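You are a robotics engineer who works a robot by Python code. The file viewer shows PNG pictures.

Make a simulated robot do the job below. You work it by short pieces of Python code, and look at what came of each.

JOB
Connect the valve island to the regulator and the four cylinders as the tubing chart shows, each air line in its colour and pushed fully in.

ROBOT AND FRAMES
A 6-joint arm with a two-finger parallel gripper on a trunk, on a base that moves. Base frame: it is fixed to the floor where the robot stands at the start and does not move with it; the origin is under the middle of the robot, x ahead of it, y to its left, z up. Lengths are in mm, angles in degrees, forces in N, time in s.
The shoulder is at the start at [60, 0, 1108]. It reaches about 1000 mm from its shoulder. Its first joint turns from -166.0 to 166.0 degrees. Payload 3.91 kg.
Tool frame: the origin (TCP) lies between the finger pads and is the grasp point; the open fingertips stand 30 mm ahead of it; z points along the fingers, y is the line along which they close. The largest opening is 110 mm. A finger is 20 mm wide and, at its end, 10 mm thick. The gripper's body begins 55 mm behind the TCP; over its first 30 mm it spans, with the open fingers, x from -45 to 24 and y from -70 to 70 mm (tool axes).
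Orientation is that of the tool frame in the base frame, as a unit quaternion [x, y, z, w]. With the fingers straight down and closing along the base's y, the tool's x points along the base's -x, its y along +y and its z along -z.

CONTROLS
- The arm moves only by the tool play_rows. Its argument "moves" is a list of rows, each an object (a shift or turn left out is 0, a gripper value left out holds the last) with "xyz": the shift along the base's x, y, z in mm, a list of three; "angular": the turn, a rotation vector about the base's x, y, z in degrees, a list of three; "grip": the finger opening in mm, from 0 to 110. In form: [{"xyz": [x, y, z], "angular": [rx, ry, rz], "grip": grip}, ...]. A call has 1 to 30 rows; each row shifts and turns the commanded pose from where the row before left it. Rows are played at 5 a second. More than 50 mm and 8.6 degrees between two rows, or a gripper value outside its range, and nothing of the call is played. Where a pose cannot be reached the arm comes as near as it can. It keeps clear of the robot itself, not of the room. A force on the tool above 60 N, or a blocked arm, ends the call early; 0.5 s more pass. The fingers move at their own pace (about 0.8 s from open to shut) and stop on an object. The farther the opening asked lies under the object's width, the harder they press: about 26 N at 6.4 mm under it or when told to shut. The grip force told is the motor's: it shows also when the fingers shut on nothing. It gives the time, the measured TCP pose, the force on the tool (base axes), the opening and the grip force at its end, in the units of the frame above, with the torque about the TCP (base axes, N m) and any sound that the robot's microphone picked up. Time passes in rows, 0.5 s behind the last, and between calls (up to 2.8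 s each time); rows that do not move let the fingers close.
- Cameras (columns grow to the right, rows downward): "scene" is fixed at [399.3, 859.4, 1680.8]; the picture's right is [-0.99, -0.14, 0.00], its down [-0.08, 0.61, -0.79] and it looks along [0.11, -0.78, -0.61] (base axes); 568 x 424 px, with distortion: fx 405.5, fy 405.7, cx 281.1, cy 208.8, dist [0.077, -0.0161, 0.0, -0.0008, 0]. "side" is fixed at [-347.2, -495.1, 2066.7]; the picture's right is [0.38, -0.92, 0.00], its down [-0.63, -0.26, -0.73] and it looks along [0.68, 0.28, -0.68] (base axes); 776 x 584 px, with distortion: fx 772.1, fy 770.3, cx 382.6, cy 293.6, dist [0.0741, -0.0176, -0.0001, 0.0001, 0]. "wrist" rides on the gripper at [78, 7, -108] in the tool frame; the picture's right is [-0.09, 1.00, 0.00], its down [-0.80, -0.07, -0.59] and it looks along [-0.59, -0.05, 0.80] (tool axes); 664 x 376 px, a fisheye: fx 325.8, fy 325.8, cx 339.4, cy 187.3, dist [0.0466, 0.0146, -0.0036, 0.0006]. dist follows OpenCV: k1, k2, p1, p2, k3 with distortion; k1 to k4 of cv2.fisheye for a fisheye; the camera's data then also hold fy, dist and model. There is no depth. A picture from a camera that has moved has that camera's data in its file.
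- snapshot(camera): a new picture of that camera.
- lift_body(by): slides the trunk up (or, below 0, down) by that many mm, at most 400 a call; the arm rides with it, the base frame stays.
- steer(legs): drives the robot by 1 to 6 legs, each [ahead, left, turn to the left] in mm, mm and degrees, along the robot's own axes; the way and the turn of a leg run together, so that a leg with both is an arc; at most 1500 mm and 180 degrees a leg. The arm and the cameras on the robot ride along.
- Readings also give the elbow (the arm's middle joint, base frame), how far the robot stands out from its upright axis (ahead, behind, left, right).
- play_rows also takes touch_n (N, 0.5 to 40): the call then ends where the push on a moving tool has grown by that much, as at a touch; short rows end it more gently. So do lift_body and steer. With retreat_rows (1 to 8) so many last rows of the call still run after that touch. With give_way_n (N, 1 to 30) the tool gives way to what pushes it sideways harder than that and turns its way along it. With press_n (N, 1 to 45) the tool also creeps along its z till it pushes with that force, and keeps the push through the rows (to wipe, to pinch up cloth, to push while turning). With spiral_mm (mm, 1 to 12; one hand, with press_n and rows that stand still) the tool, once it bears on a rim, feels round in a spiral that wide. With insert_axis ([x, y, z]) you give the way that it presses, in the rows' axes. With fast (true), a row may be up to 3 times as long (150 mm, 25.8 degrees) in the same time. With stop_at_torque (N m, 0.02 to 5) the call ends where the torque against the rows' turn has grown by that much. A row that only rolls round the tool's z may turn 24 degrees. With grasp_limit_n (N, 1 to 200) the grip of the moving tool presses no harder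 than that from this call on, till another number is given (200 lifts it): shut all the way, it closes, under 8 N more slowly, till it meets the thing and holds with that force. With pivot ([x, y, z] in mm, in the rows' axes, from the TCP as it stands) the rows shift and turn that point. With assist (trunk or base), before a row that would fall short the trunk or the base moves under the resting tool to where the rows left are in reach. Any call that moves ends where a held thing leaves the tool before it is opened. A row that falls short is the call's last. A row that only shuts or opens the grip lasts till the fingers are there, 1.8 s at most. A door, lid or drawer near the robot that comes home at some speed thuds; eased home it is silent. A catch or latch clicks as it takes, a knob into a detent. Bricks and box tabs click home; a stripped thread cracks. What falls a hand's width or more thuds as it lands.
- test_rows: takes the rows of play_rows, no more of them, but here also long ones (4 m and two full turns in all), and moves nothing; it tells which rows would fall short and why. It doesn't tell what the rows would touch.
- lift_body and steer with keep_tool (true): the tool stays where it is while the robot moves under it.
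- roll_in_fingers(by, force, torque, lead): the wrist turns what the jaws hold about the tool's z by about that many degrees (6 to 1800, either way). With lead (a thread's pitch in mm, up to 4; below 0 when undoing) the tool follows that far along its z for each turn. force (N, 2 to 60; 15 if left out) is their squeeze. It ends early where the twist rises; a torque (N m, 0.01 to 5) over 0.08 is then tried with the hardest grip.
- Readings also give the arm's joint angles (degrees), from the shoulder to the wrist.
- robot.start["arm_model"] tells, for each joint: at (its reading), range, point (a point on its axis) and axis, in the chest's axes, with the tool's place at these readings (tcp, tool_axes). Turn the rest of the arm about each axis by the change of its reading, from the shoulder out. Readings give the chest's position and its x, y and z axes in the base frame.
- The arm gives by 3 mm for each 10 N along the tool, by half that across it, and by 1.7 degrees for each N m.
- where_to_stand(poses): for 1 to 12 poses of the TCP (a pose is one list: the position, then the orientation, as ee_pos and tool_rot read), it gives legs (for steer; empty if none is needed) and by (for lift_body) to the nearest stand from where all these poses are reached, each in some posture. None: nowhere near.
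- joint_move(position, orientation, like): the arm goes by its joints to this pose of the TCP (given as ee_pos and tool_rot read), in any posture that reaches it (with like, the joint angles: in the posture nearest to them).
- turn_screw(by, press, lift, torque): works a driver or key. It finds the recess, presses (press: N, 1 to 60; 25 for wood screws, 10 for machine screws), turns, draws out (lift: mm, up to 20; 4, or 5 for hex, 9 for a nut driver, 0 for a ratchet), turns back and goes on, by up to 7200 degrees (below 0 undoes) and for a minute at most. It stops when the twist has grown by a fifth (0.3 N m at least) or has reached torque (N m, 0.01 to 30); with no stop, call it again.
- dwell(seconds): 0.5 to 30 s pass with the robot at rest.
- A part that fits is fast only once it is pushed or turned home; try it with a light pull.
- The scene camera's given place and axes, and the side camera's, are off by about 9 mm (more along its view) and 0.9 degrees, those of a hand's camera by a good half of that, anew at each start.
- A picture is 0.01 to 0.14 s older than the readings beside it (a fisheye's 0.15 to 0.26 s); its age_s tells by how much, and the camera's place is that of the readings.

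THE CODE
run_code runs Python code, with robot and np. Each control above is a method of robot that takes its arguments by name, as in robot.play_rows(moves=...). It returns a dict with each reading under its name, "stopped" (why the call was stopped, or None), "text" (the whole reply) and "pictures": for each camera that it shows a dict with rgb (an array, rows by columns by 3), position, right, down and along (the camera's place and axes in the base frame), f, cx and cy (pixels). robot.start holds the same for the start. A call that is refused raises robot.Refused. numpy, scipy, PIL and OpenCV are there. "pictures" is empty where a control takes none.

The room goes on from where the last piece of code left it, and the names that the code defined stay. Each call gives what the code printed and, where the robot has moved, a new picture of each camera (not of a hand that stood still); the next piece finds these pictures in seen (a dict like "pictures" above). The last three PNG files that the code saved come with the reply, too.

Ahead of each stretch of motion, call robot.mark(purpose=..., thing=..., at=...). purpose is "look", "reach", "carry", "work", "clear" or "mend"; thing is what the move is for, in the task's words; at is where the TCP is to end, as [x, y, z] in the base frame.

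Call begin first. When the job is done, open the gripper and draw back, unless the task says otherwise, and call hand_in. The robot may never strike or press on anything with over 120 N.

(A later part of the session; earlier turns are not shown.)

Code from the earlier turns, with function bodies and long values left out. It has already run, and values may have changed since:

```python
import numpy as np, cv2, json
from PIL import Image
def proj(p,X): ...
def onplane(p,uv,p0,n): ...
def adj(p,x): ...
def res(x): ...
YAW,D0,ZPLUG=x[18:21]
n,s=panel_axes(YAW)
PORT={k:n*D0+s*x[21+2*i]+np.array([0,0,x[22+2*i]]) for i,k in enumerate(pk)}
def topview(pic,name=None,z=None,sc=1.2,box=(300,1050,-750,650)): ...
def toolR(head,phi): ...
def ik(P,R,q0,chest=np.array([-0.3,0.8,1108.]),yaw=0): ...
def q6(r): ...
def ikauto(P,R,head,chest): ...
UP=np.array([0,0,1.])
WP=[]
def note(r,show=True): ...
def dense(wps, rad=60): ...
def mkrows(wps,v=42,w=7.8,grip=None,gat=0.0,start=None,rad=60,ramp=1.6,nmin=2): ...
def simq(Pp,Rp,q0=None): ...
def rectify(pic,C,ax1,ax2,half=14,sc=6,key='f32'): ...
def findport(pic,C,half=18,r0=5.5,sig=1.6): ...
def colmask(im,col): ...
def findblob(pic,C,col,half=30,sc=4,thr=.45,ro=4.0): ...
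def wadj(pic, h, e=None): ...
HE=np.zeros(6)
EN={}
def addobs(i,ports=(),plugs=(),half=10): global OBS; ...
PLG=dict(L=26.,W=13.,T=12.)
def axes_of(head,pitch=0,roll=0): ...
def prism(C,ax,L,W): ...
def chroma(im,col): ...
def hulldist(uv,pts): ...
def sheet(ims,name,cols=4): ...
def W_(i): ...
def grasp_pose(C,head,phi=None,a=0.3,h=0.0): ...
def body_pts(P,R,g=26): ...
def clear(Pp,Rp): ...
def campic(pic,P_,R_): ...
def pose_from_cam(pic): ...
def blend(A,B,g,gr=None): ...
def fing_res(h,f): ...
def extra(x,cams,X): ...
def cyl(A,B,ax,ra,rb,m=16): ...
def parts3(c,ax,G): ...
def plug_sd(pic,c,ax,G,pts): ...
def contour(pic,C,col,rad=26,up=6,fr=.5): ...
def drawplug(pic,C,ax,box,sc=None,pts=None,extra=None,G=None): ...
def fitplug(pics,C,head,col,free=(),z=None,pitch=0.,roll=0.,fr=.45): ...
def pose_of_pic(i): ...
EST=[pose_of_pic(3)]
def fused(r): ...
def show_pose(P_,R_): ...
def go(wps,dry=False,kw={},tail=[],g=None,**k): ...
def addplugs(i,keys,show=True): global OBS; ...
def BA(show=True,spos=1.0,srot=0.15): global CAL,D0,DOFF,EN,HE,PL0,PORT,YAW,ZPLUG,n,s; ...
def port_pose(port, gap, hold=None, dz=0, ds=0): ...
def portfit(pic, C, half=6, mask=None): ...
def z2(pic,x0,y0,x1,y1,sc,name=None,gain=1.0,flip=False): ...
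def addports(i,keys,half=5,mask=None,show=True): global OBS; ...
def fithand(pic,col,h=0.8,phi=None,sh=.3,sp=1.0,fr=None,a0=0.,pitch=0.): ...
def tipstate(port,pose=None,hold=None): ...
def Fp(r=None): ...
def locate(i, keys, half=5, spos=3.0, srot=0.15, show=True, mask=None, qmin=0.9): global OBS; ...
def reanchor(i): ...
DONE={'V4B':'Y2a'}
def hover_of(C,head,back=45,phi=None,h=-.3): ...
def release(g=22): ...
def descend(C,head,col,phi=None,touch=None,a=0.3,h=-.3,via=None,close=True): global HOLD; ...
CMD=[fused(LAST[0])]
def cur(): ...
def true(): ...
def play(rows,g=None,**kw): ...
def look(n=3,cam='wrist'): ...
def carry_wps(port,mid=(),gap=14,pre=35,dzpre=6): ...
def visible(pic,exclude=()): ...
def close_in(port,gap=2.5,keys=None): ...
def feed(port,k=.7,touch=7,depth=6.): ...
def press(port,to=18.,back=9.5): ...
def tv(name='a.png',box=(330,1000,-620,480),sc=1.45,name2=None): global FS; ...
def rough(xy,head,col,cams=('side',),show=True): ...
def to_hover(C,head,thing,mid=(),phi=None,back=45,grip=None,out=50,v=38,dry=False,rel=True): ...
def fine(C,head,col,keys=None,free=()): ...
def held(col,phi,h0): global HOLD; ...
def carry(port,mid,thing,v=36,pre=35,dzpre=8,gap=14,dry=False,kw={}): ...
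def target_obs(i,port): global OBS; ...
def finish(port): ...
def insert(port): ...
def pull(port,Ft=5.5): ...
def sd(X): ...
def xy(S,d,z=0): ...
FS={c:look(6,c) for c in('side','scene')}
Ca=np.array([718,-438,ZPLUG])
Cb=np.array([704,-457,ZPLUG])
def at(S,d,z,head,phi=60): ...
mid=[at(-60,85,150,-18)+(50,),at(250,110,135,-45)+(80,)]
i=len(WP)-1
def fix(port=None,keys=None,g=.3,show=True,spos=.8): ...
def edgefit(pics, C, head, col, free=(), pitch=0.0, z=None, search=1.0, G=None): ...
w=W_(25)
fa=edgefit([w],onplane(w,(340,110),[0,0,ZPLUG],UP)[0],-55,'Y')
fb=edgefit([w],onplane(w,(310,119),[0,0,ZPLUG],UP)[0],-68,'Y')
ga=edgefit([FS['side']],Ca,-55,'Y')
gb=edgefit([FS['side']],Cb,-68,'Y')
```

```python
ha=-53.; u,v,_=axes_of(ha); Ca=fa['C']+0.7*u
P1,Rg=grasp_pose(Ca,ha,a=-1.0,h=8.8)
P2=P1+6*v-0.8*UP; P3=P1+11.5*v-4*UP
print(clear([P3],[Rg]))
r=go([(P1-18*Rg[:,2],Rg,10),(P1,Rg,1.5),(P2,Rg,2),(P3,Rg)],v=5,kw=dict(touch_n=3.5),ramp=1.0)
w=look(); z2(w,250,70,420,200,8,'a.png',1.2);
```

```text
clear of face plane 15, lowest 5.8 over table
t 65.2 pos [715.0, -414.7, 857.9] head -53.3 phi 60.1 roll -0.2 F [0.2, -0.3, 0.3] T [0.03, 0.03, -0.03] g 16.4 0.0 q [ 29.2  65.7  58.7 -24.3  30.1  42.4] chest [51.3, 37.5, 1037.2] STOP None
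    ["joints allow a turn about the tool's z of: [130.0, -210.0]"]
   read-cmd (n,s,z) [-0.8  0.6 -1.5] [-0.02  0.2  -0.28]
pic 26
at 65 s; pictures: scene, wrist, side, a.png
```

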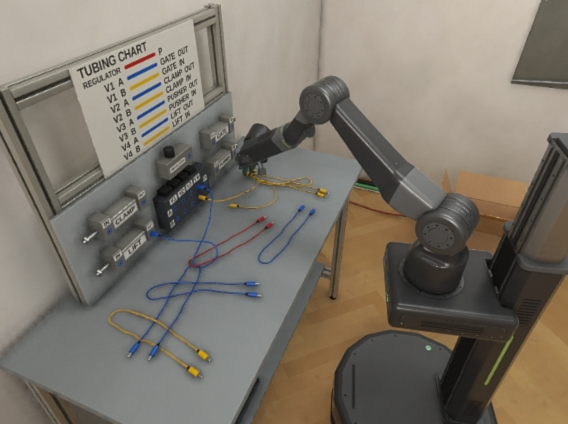

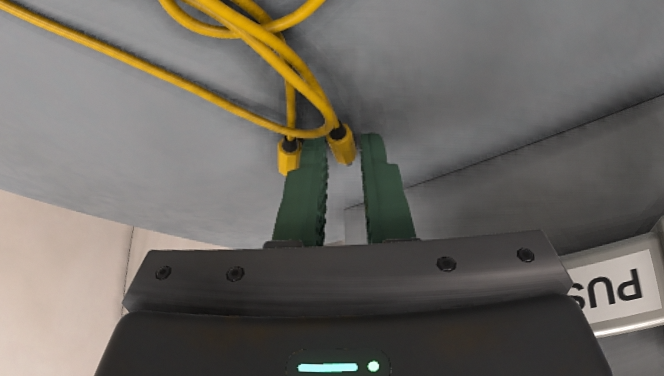

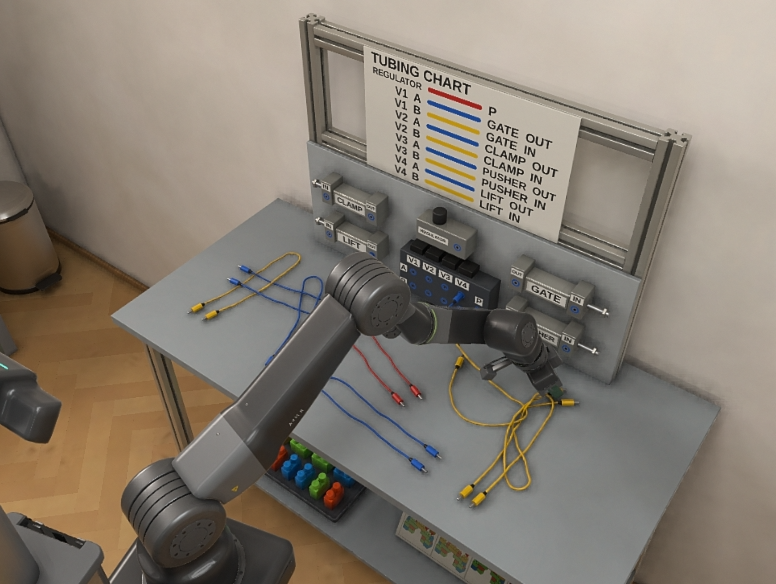

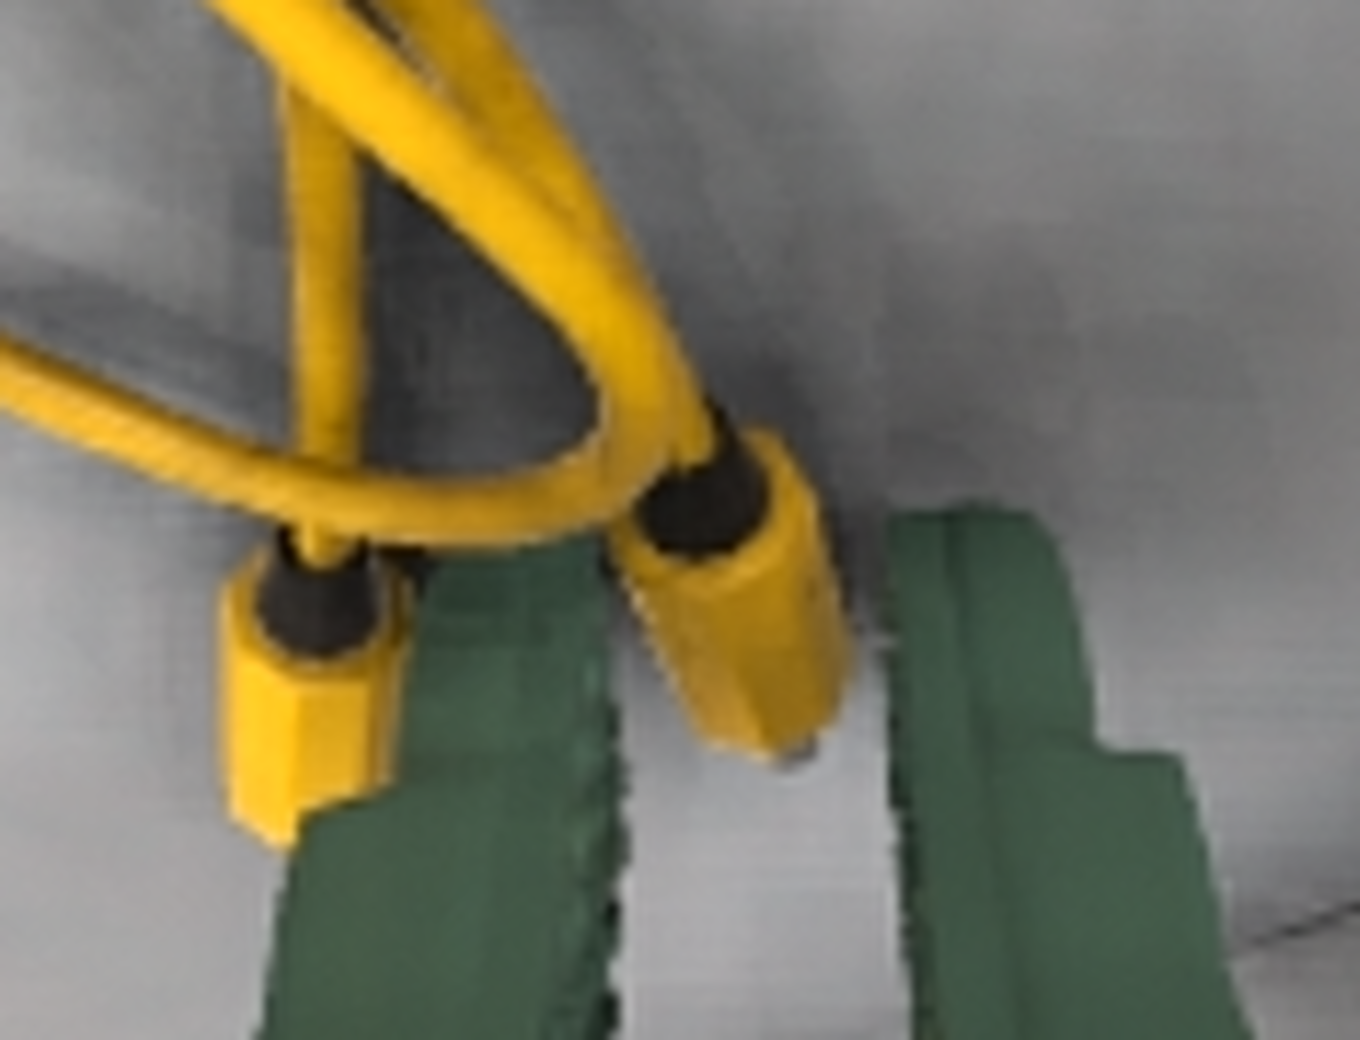

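```python
w=W_(26)
f=fitplug([w],onplane(w,(341,144),[0,0,ZPLUG],UP)[0],-45,'Y'); g=edgefit([w],onplane(w,(341,144),[0,0,ZPLUG],UP)[0],-45,'Y'); fb=edgefit([w],onplane(w,(289,157),[0,0,ZPLUG],UP)[0],-68,'Y')
print(f['x'].round(1),f['rms'],g['x'].round(1),fb['x'].round(1))
P_,R_=true(); tipc=P_+30*R_[:,2]; A=np.array(axes_of(-53.3))
print('a',((f['C']-tipc)@A.T).round(1),((g['C']-tipc)@A.T).round(1),'b',((fb['C']-tipc)@A.T).round(1))
sheet(f['ims']+g['ims']+fb['ims'],'b.png')
```

```text
[ 721.1 -424.   -49.6] 1.275596934270389 [ 721.2 -424.3  -46.9] [ 704.  -448.5  -67.4]
a [-3.9 -0.8 -3.6] [-3.6 -0.9 -3.6] b [  5.5 -29.2  -3.6]
at 65 s; pictures: b.png
```

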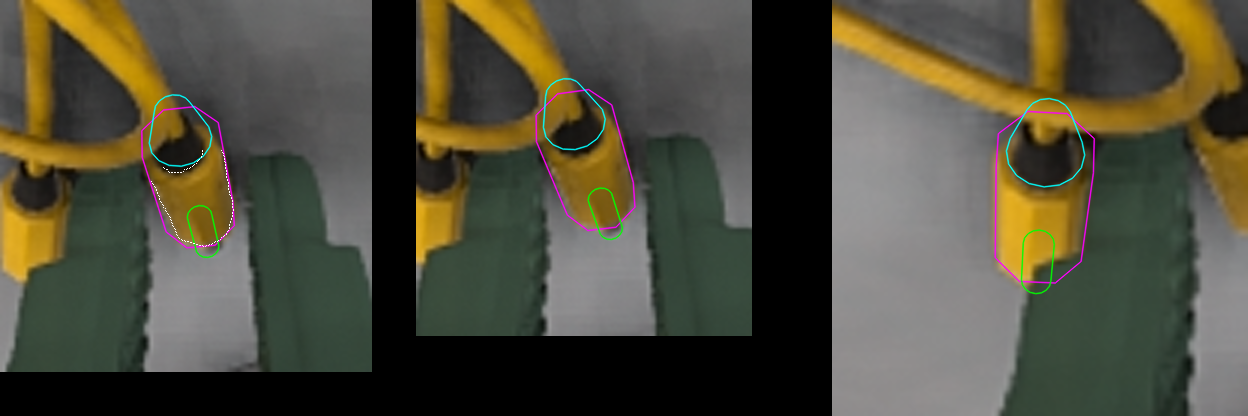

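```python
C=g['C']+1.0*axes_of(-47)[0]
Pg,Rg=grasp_pose(C,-48,a=-1.0,h=0.0)
P_,R_=cur()
r=go([(Pg+2.5*UP,Rg,1.5),(Pg,Rg)],v=3,w=3,kw=dict(touch_n=4),ramp=.6)
play([{'grip':0}]); held('Y',60,0)
```

```text
t 66.5 pos [708.7, -413.0, 855.6] head -48.2 phi 60.0 roll 0.1 F [-0.4, -0.6, -0.2] T [-0.03, 0.02, 0.02] g 16.4 0.1 q [ 30.   64.9  60.4 -19.9  27.3  33.8] chest [51.2, 37.5, 1037.2] STOP None
    ["joints allow a turn about the tool's z of: [140.0, -200.0]"]
   read-cmd (n,s,z) [-2.4  0.6  1. ] [ 0.05 -0.11 -0.22]
t 67.2 pos [708.4, -413.0, 855.4] head -48.1 phi 60.1 roll 0.1 F [0.4, 0.8, 0.9] T [0.03, 0.01, 0.01] g 11.6 26.3 q [ 30.   64.9  60.3 -19.8  27.3  33.7] chest [51.2, 37.5, 1037.2] STOP None
    ['mean force: [0.08, 0.08, 0.34]', "joints allow a turn about the tool's z of: [140.0, -200.0]"]
   read-cmd (n,s,z) [-2.2  0.5  0.6] [ 0.16 -0.02 -0.06]
pic 27
h by plan 0.0 by pose -0.6 []
in hand: a 4.36 y 1.06 h -0.82 yaw 3.2 pitch -4.1  rms 0.50 n 142
at 67 s; pictures: scene, wrist, side, a.png
```

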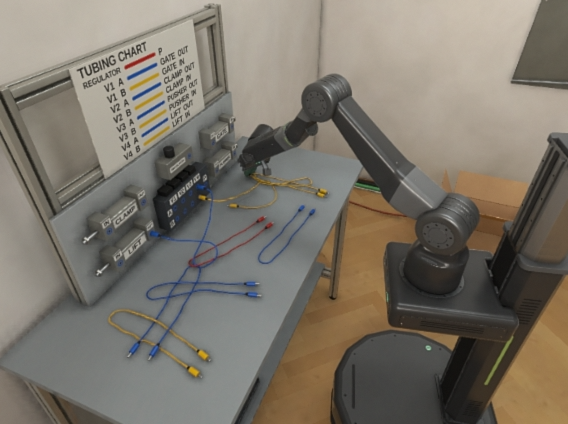

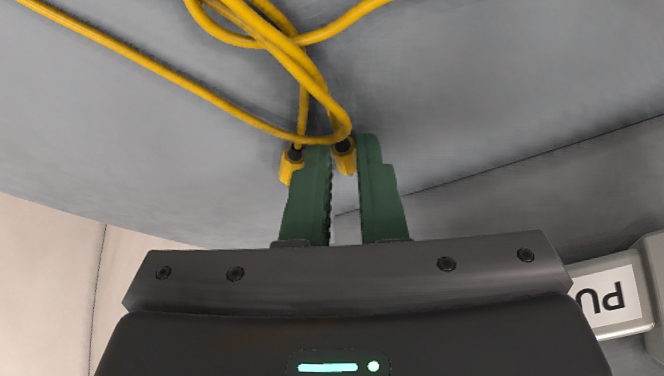

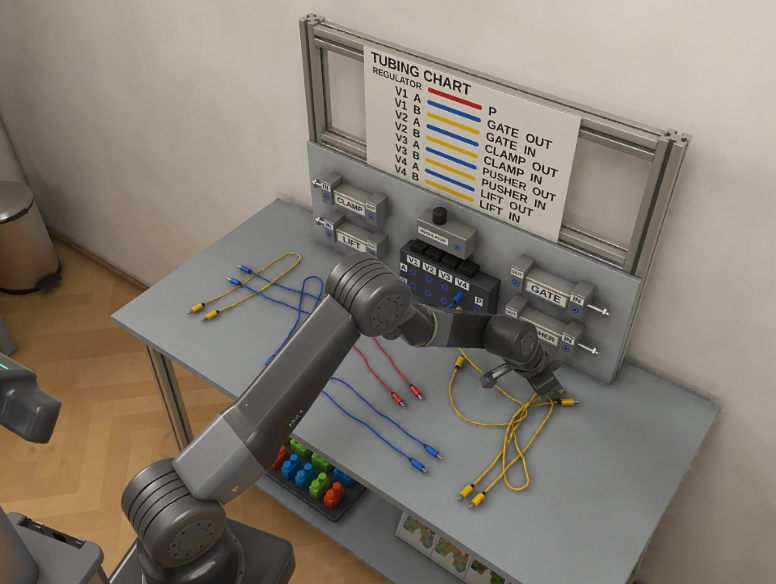

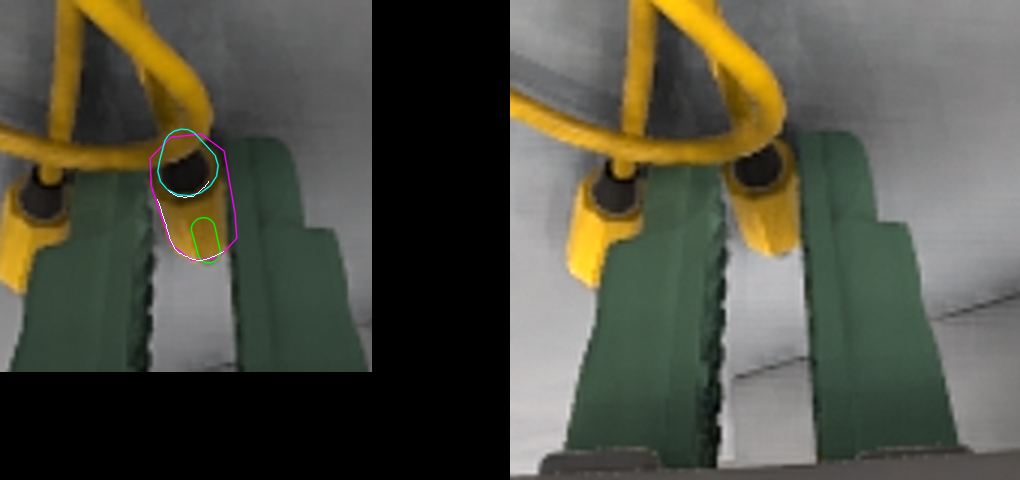

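```python
def rehold(x,phi,col,pic):
    # express the fitted plug (with pitch) as a level plug for a hand tilted by phi+pitch
    R=toolR(0,phi); ph=phi+x[4]; R2=toolR(0,ph); c=R2@(R.T@np.array([x[0],0,x[2]]))
    return dict(a=c[0],h=c[2],y=0.,phi=ph,yaw=0.,col=col,x0=x,pic=pic)
def held_fit(i,col,phi,pose=None,bias=1.2,thr=3.0):
    P_,R_=pose or true(); h0=ZPLUG-(P_+30*R_[:,2])[2]; h=h0
    for it in range(3):
        x,im=fithand(WP[i],col,h=h,phi=phi,sp=15,sh=.1); p_=x[4]-bias; h=h0+(12.25*np.sin(np.radians(-p_)) if p_<-thr else 0)
    if abs(p_)<thr: x,im=fithand(WP[i],col,h=h0,phi=phi); x[4]=0
    else: x[4]=p_
    H=rehold(x,phi,col,i); print('HOLD a %.1f h %.1f phi %.1f'%(H['a'],H['h'],H['phi'])); return H,im
HOLD,im=held_fit(27,'Y',60)
sheet([z2(WP[5],315,125,375,185,9,None,1.5),z2(WP[27],315,125,375,185,9,None,1.5),im],'a.png')
P_,R_=cur()
carry('PI',[(P_+35*UP-18*n,toolR(-42,HOLD['phi']+4),30)],'yellow air line',pre=18,dzpre=0,dry=True)
```

```text
in hand: a 4.03 y 1.08 h -0.66 yaw 3.2 pitch -4.4  rms 0.50 n 142
in hand: a 1.75 y 1.19 h 0.54 yaw 3.0 pitch -4.7  rms 0.53 n 142
in hand: a 1.62 y 1.20 h 0.60 yaw 3.0 pitch -4.7  rms 0.53 n 142
HOLD a 1.5 h 0.8 phi 54.1
7 rows; q min [ 30.  56.  56. -20.  24. -35.   0.] max [36. 65. 64. 22. 35. 34.  0.] end [ 35.  57.  56.  21.  35. -34.   0.] dq [ 1.  4.  3. 10.  4. 16.  0.] clear of face plane 26, lowest 1.3 over table
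at 67 s; pictures: a.png
```

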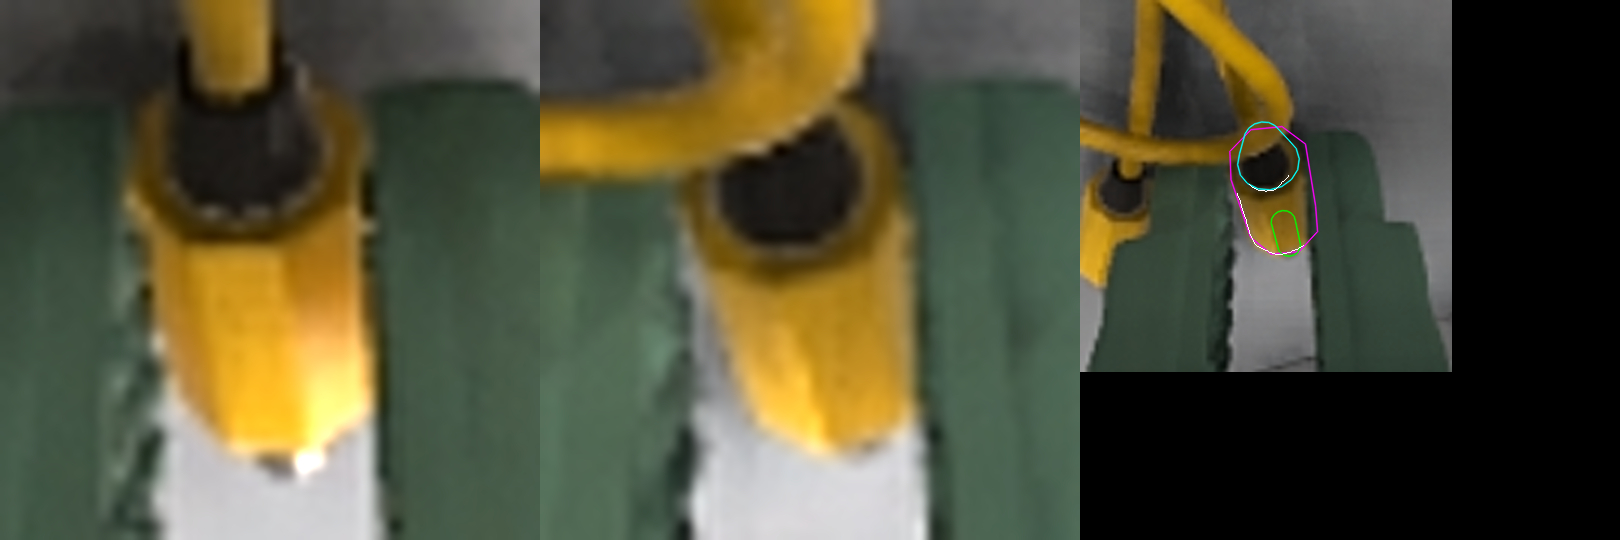

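```python
w=carry('PI',[(P_+35*UP-18*n,toolR(-42,HOLD['phi']+4),30)],'yellow air line',pre=18,dzpre=0,v=25)
i=len(WP)-1
x,im=fithand(WP[i],'Y',h=HOLD['h'],phi=HOLD['phi'],sp=15,sh=.1)
v,d,q=target_obs(i,'PI')
sheet([z2(WP[6],315,125,375,200,9,None,1.7),z2(WP[i],315,125,375,200,9,None,1.5),im],'b.png')
```

```text
7 rows; q min [ 30.  56.  56. -20.  25. -35.   0.] max [36. 65. 64. 22. 35. 34.  0.] end [ 35.  57.  56.  21.  35. -34.   0.] dq [ 1.  3.  3. 11.  4. 17.  0.] clear of face plane 26, lowest 1.3 over table
t 69.0 pos [712.8, -412.0, 936.1] head -14.6 phi 54.3 roll 0.2 F [-0.1, -0.6, 0.3] T [0.03, 0.01, -0.04] g 11.6 26.0 q [ 35.6  57.4  55.3  21.5  35.1 -34.9] chest [51.1, 37.3, 1037.2] STOP None
    ["joints allow a turn about the tool's z of: [200.0, -130.0]"]
   read-cmd (n,s,z) [ 0.4  0.4 -1.4] [0.31 0.19 0.25]
pic 28
in hand: a 2.36 y 1.21 h 0.68 yaw 3.3 pitch 1.9  rms 0.55 n 145
  P ds 1.26 dz -0.48 q 0.94;  PO ds 0.60 dz -0.60 q 0.99;
  e [-0.36 -0.01  0.52] [ 0.03 -0.04  0.1 ] rms 0.41 pos [ 712.5 -411.6  937. ] head -14.6 phi 54.2 roll 0.2
  tip in/right/up [-14.1  -0.2  -0.6]  commanded [-14.   -0.1  -0.4]
in hand: a 2.20 y 1.22 h 0.75 yaw 3.4 pitch 2.0  rms 0.54 n 146
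  target PI ds -1.07 dz -0.24 q 0.98
at 69 s; pictures: scene, wrist, side, a.png, b.png
```

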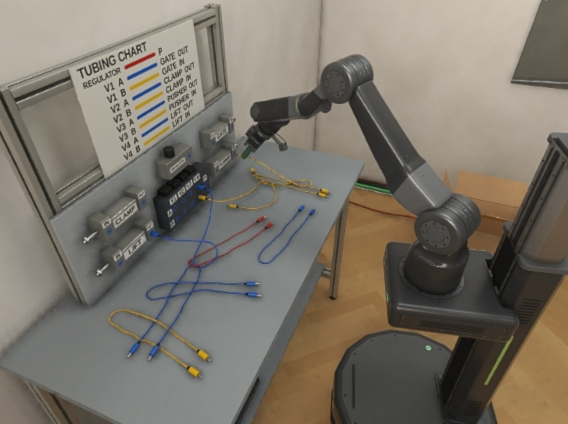

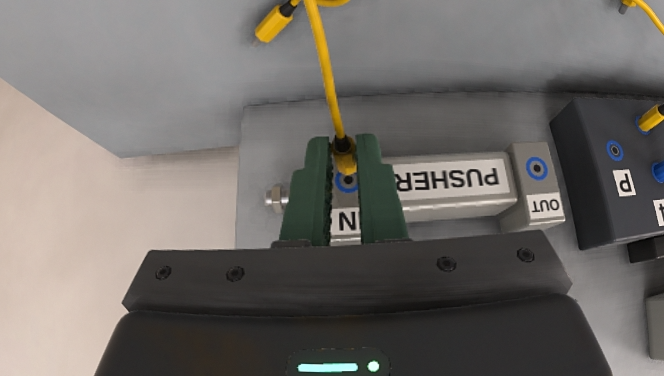

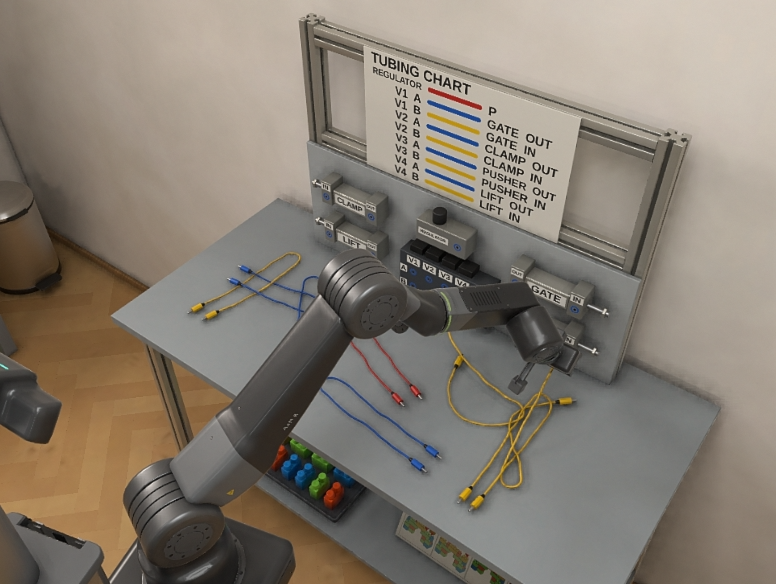

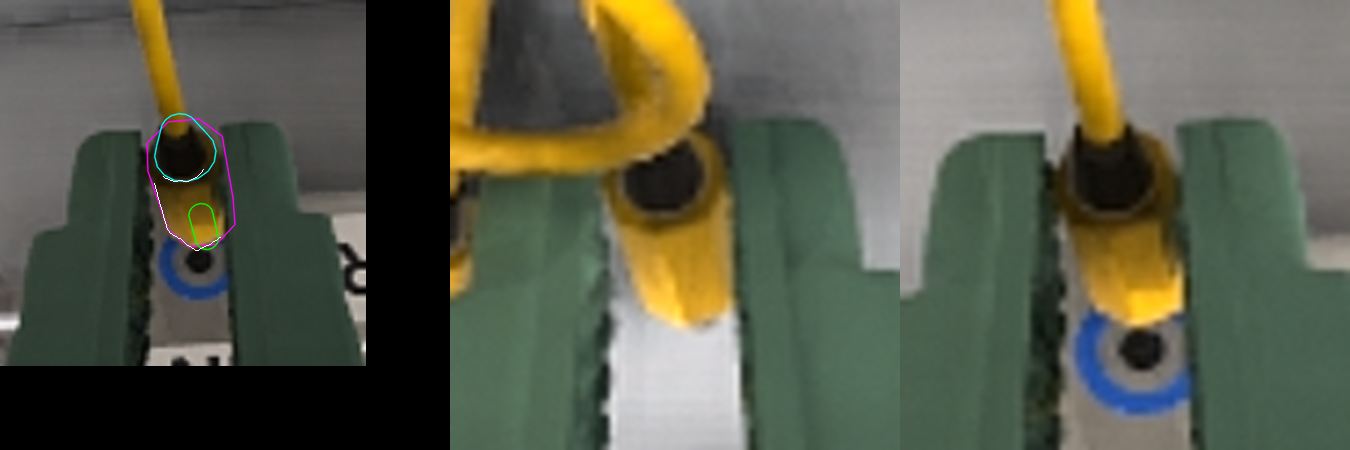

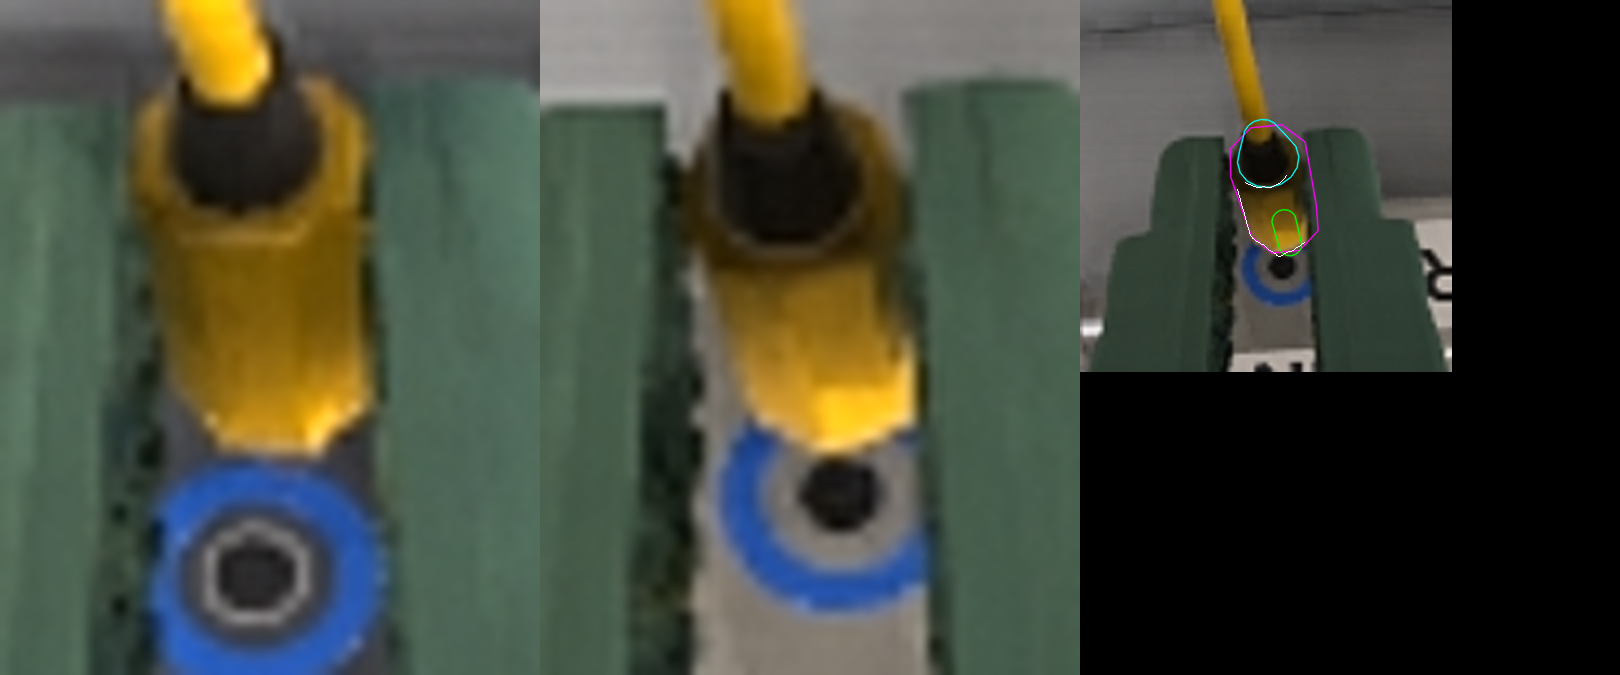

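```python
def plugmask(i,port):
    w=W_(i); R=toolR(0,HOLD['phi']); pc=wadj(campic(WP[i],-30*R[:,2],R),HE); c=np.array([HOLD['a'],HOLD['y'],HOLD['h']]); ax=axes_of(HOLD['yaw'])
    uvh=proj(pc,np.r_[prism(c,ax,PLG['L']+1,PLG['W']+1.5),parts3(c,ax,PLG)[2]])
    def mask(A,B):
        X=PORT[port]+A.reshape(-1,1)*s-B.reshape(-1,1)*UP
        return (hulldist(uvh,proj(w,X))>1.0).reshape(A.shape)
    return mask
def fix(port=None,keys=None,g=.3,show=True,spos=1.0,target=True):
    i=len(WP)-1; keys=list(keys or visible(W_(i),exclude=[port])); ims=[]; mk=None
    if port and target: keys=keys+[port]; mk={port:plugmask(i,port)}
    try:
        ims=locate(i,keys,half=4,spos=spos,show=show,mask=mk,qmin=.93); EST[0]=pose_of_pic(i)
    except Exception as e: print('  no port seen'); EN.pop(i,None); g=0
    if g: CMD[0]=blend(CMD[0],EST[0],g)
    if port:
        print('  tip in/right/up',tipstate(port,EST[0]),' commanded',tipstate(port,CMD[0]))
        if target:
            uv,X,q,v=portfit(W_(i),PORT[port],2,mask=plugmask(i,port)); d=X-PORT[port]; print('  ring residual ds %.2f dz %.2f q %.2f'%(d@s,d[2],q)); ims.append(v)
    return ims
def pull(port,Ft=5.5):
    L=-(max(0,-Fp()[0])+Ft)/2.3; m=max(2,int(np.ceil(abs(L)/4)))
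    r=play([{'xyz':(L/m*n).tolist()} for _ in range(m)]+[{},{}])
    w=look(); fix(port,g=0,show=False,spos=1.5,target=False)
    print('  pulled: F',Fp(),[l for l in r['text'].split('\n') if l.startswith('heard')])
    z2(w,260,100,430,250,5,'a.png',1.5); return r
HOLD.update(y=.8,yaw=2.8,a=1.8)
fix('PI',g=.3)
w=close_in('PI')
z2(w,260,100,430,250,5,'a.png',1.5);
```

```text
P ds 0.19 dz 0.04 q 0.94;  PO ds -0.12 dz -0.06 q 0.99;  PI ds -1.07 dz -0.23 q 0.98;
  e [-1.58  0.67  1.11] [-0.03 -0.03  0.04] rms 0.3 pos [ 711.1 -412.1  937.6] head -14.7 phi 54.2 roll 0.2
  tip in/right/up [-15.1  -1.3  -0. ]  commanded [-14.1  -1.8  -0.3]
  ring residual ds -0.08 dz -0.01 q 0.98
t 70.2 pos [722.8, -413.6, 936.9] head -17.7 phi 53.9 roll -0.0 F [-1.2, 2.3, -1.1] T [0.04, 0.06, 0.09] g 11.6 25.6 q [ 34.5  58.2  54.4  17.9  33.7 -28.8] chest [51.0, 37.5, 1037.2] STOP None
    ["joints allow a turn about the tool's z of: [200.0, -140.0]"]
   read-cmd (n,s,z) [-0.7 -0.4 -0.6] [-0.1  -0.16  0.  ]
pic 29
  P ds -1.11 dz -1.24 q 0.94;  PO ds -0.62 dz -1.29 q 0.99;  PI ds -0.29 dz -1.43 q 0.99;
  e [0.45 0.13 0.94] [-0.08 -0.06 -0.03] rms 0.22 pos [ 723.2 -414.   938. ] head -17.7 phi 53.8 roll -0.1
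  tip in/right/up [-2.6 -0.1  0.7]  commanded [-2.5 -0.   0. ]
  ring residual ds -0.03 dz -0.07 q 0.99
at 70 s; pictures: scene, wrist, side, a.png
```

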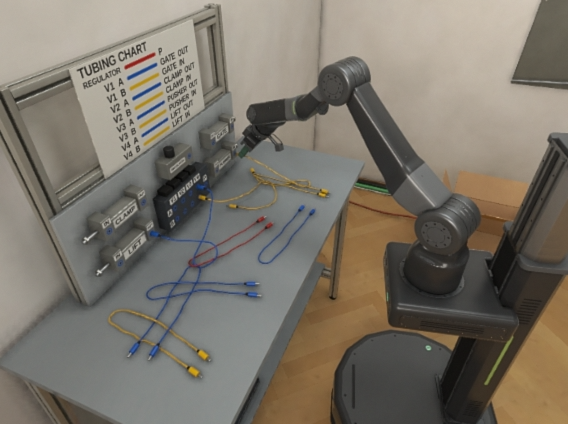

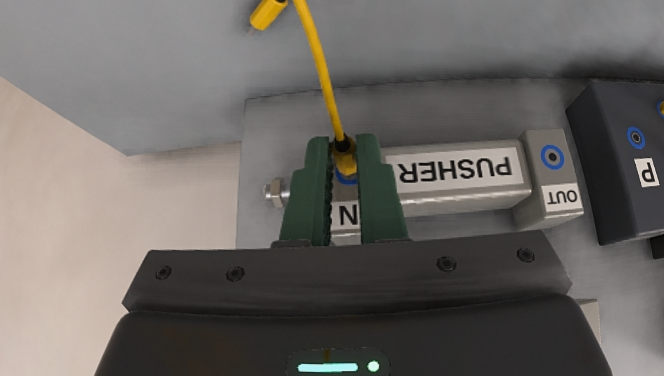

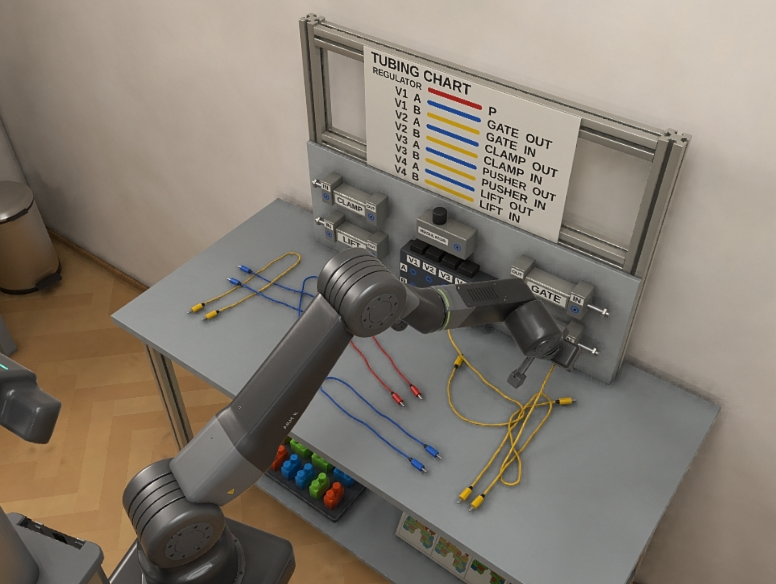

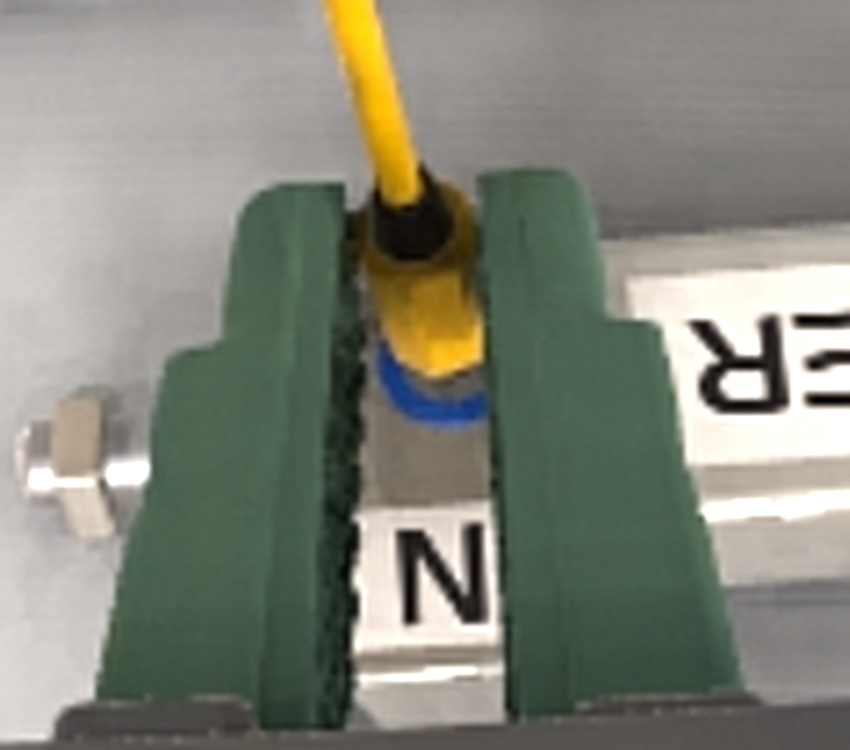

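```python
def feed(port,k=.7,touch=12,depth=7.5,cor=None):
    t=tipstate(port,true()); c=tipstate(port,cur()); P_,R_=cur()
    cor=-k*(t[1]*s+t[2]*UP) if cor is None else cor[0]*s+cor[1]*UP
    L=depth-c[0]
    r=go([(P_+cor+1.0*n,R_,.5),(P_+cor+L*n,R_)],v=3.2,ramp=.6,kw=dict(touch_n=touch))
    print('  fed: tip',tipstate(port,true()),'cmd',tipstate(port,cur()),'F',Fp()); return r
def insert(port,cor=None):
    r=feed(port,cor=cor)
    if tipstate(port,true())[0]<1.8:
        w=look(); fix(port,g=0,target=False); z2(w,260,100,430,250,5,'a.png',1.5)
        if tipstate(port,true())[0]<1.8: print('MISSED'); return False
    return finish(port)
HOLD['a']+=1.5; HOLD['h']-=.6
if insert('PI',cor=(-.7,-.3)): DONE['PI']='Y3a'
tv('b.png',box=(330,900,-620,0),sc=2.3)
```

```text
t 71.3 pos [728.5, -414.2, 937.4] head -17.7 phi 54.1 roll -0.1 F [-8.9, 3.8, 0.7] T [0.09, 0.17, 0.03] g 11.6 26.0 q [ 34.2  59.   52.8  16.9  34.7 -27.6] chest [50.0, 38.7, 1037.3] STOP None
    ["joints allow a turn about the tool's z of: [200.0, -140.0]"]
   read-cmd (n,s,z) [-3.6 -0.6  0.2] [-0.06  0.09  0.01]
  fed: tip [ 3.9 -1.2 -0.7] cmd [ 7.5 -0.6 -0.9] F [-9.6 -1.4  0.7]
t 72.5 pos [734.2, -415.8, 938.6] head -17.4 phi 55.1 roll 0.2 F [-20.8, 9.2, 1.7] T [0.21, 0.49, 0.16] g 11.6 25.4 q [ 34.   60.   50.6  15.9  36.7 -26.4] chest [48.7, 39.0, 1037.4] STOP None
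    ["joints allow a turn about the tool's z of: [200.0, -140.0]", 'heard: snap']
   read-cmd (n,s,z) [-8.2 -0.6  1.4] [0.47 0.89 0.27]
  pressed: tip [ 9.4 -1.5 -0.2] cmd [18.  -0.6 -0.9] F [-22.5  -3.5   1.7] ['heard: snap']
t 73.8 pos [733.6, -415.4, 936.9] head -17.7 phi 53.3 roll -0.1 F [7.7, -0.7, 1.4] T [-0.04, -0.23, 0.06] g 11.5 25.8 q [ 34.2  58.9  52.9  17.8  33.6 -28.4] chest [51.2, 38.1, 1037.1] STOP None
    ['mean force: [5.99, -0.9, 1.51]', "joints allow a turn about the tool's z of: [200.0, -140.0]"]
   read-cmd (n,s,z) [ 3.3 -0.8 -0.3] [-0.29 -0.71 -0.02]
pic 30
  tip in/right/up [ 9.5 -1.   0.2]  commanded [ 5.8 -0.6 -0.9]
  pulled: F [ 6.  -0.7  1.5] []
HOLDS
at 74 s; pictures: scene, wrist, side, a.png, b.png
```

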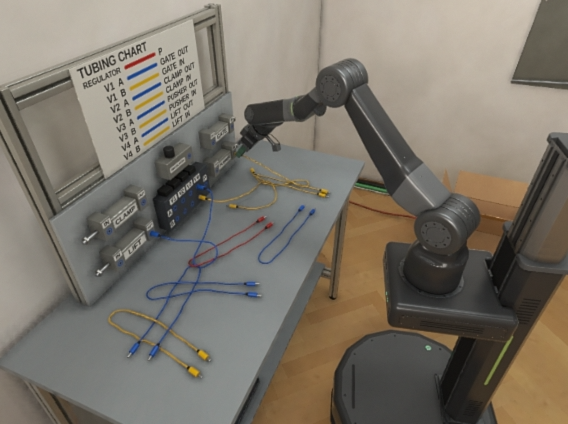

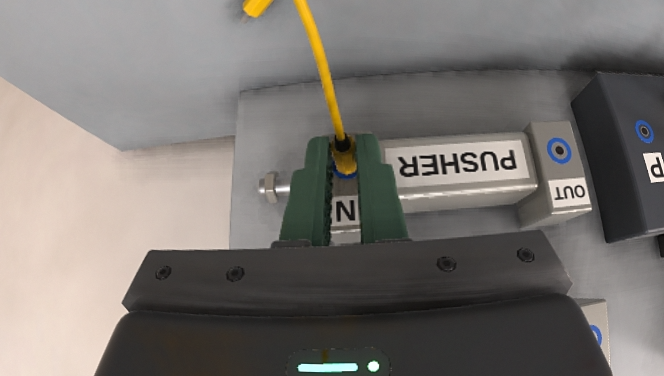

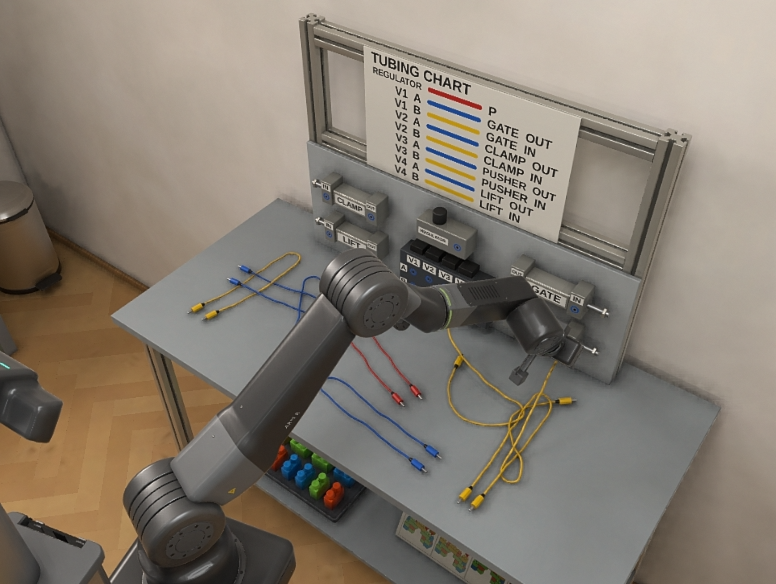

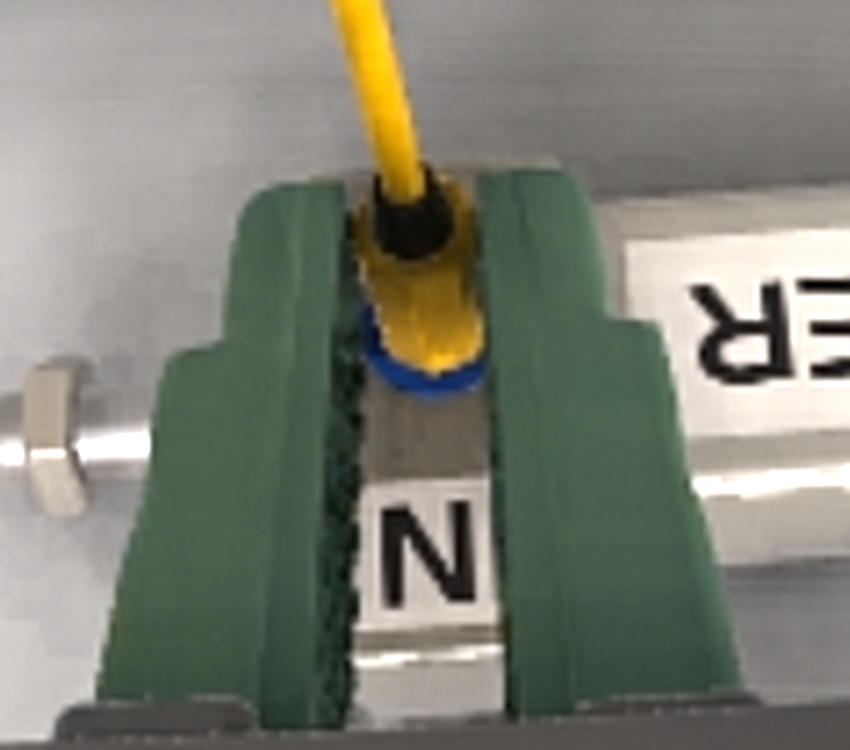

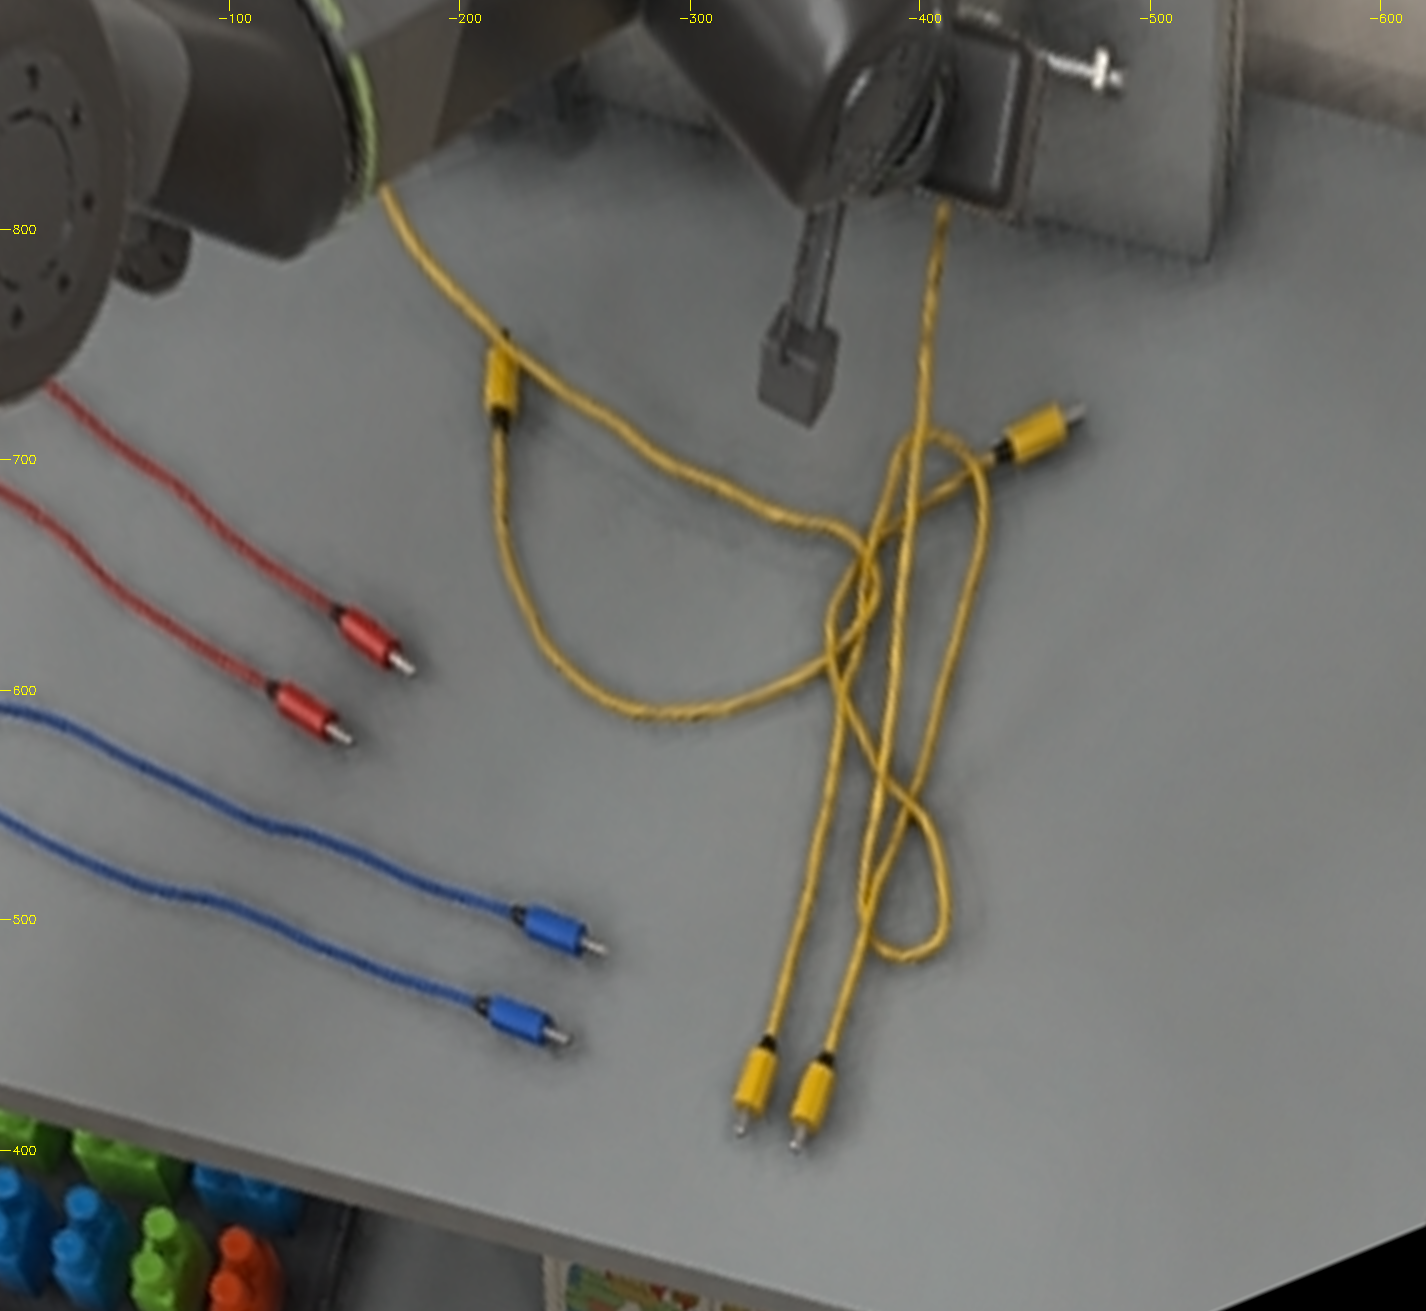

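```python
A_=PORT['PI']-32*n; B_=np.array([510,-378,ZPLUG]); dirv=B_-A_; dirv[2]=0; dirv/=np.linalg.norm(dirv)
def sideview(pic,O,ax,name,L=(-60,320),Z=(-20,160),sc=4):
    a=np.arange(L[0],L[1],1/sc); z=np.arange(Z[1],Z[0],-1/sc); AA,ZZ=np.meshgrid(a,z)
    Wp=np.r_[O[:2],ZPLUG]+AA.reshape(-1,1)*ax+ZZ.reshape(-1,1)*UP
    uv=proj(pic,Wp).astype(np.float32).reshape(AA.shape+(2,)); im=cv2.remap(pic['rgb'],uv[...,0],uv[...,1],cv2.INTER_CUBIC)
    for t in range(L[0],L[1],20): c=int((t-L[0])*sc); cv2.line(im,(c,0),(c,8),(255,255,0),1); cv2.putText(im,str(t),(c-10,20),0,.4,(255,255,0),1)
    for t in range(Z[0],Z[1],20): r_=int((Z[1]-t)*sc); cv2.line(im,(0,r_),(8,r_),(255,255,0),1); cv2.putText(im,str(t),(10,r_+4),0,.4,(255,255,0),1)
    Image.fromarray(im).save(name)
sideview(FS['scene'],A_,dirv,'a.png'); print(A_,dirv)
fb=edgefit([FS['side']],[708,-449,ZPLUG],-62,'Y'); fb2=fitplug([W_(28)],fb['C'],-62,'Y'); print(fb['x'],fb2['x'],fb2['rms'],sd(fb2['C']))
sheet(fb['ims']+fb2['ims'],'b.png')
```

```text
[ 736.86609914 -417.9576419   913.9346801 ] [-0.98484112  0.17345883  0.        ]
[ 707.53708307 -449.83117497  -63.43558983] [ 706.85961271 -449.05784441  -61.87741229] 0.4992718917175235 [412.  53.]
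at 74 s; pictures: a.png, b.png
```

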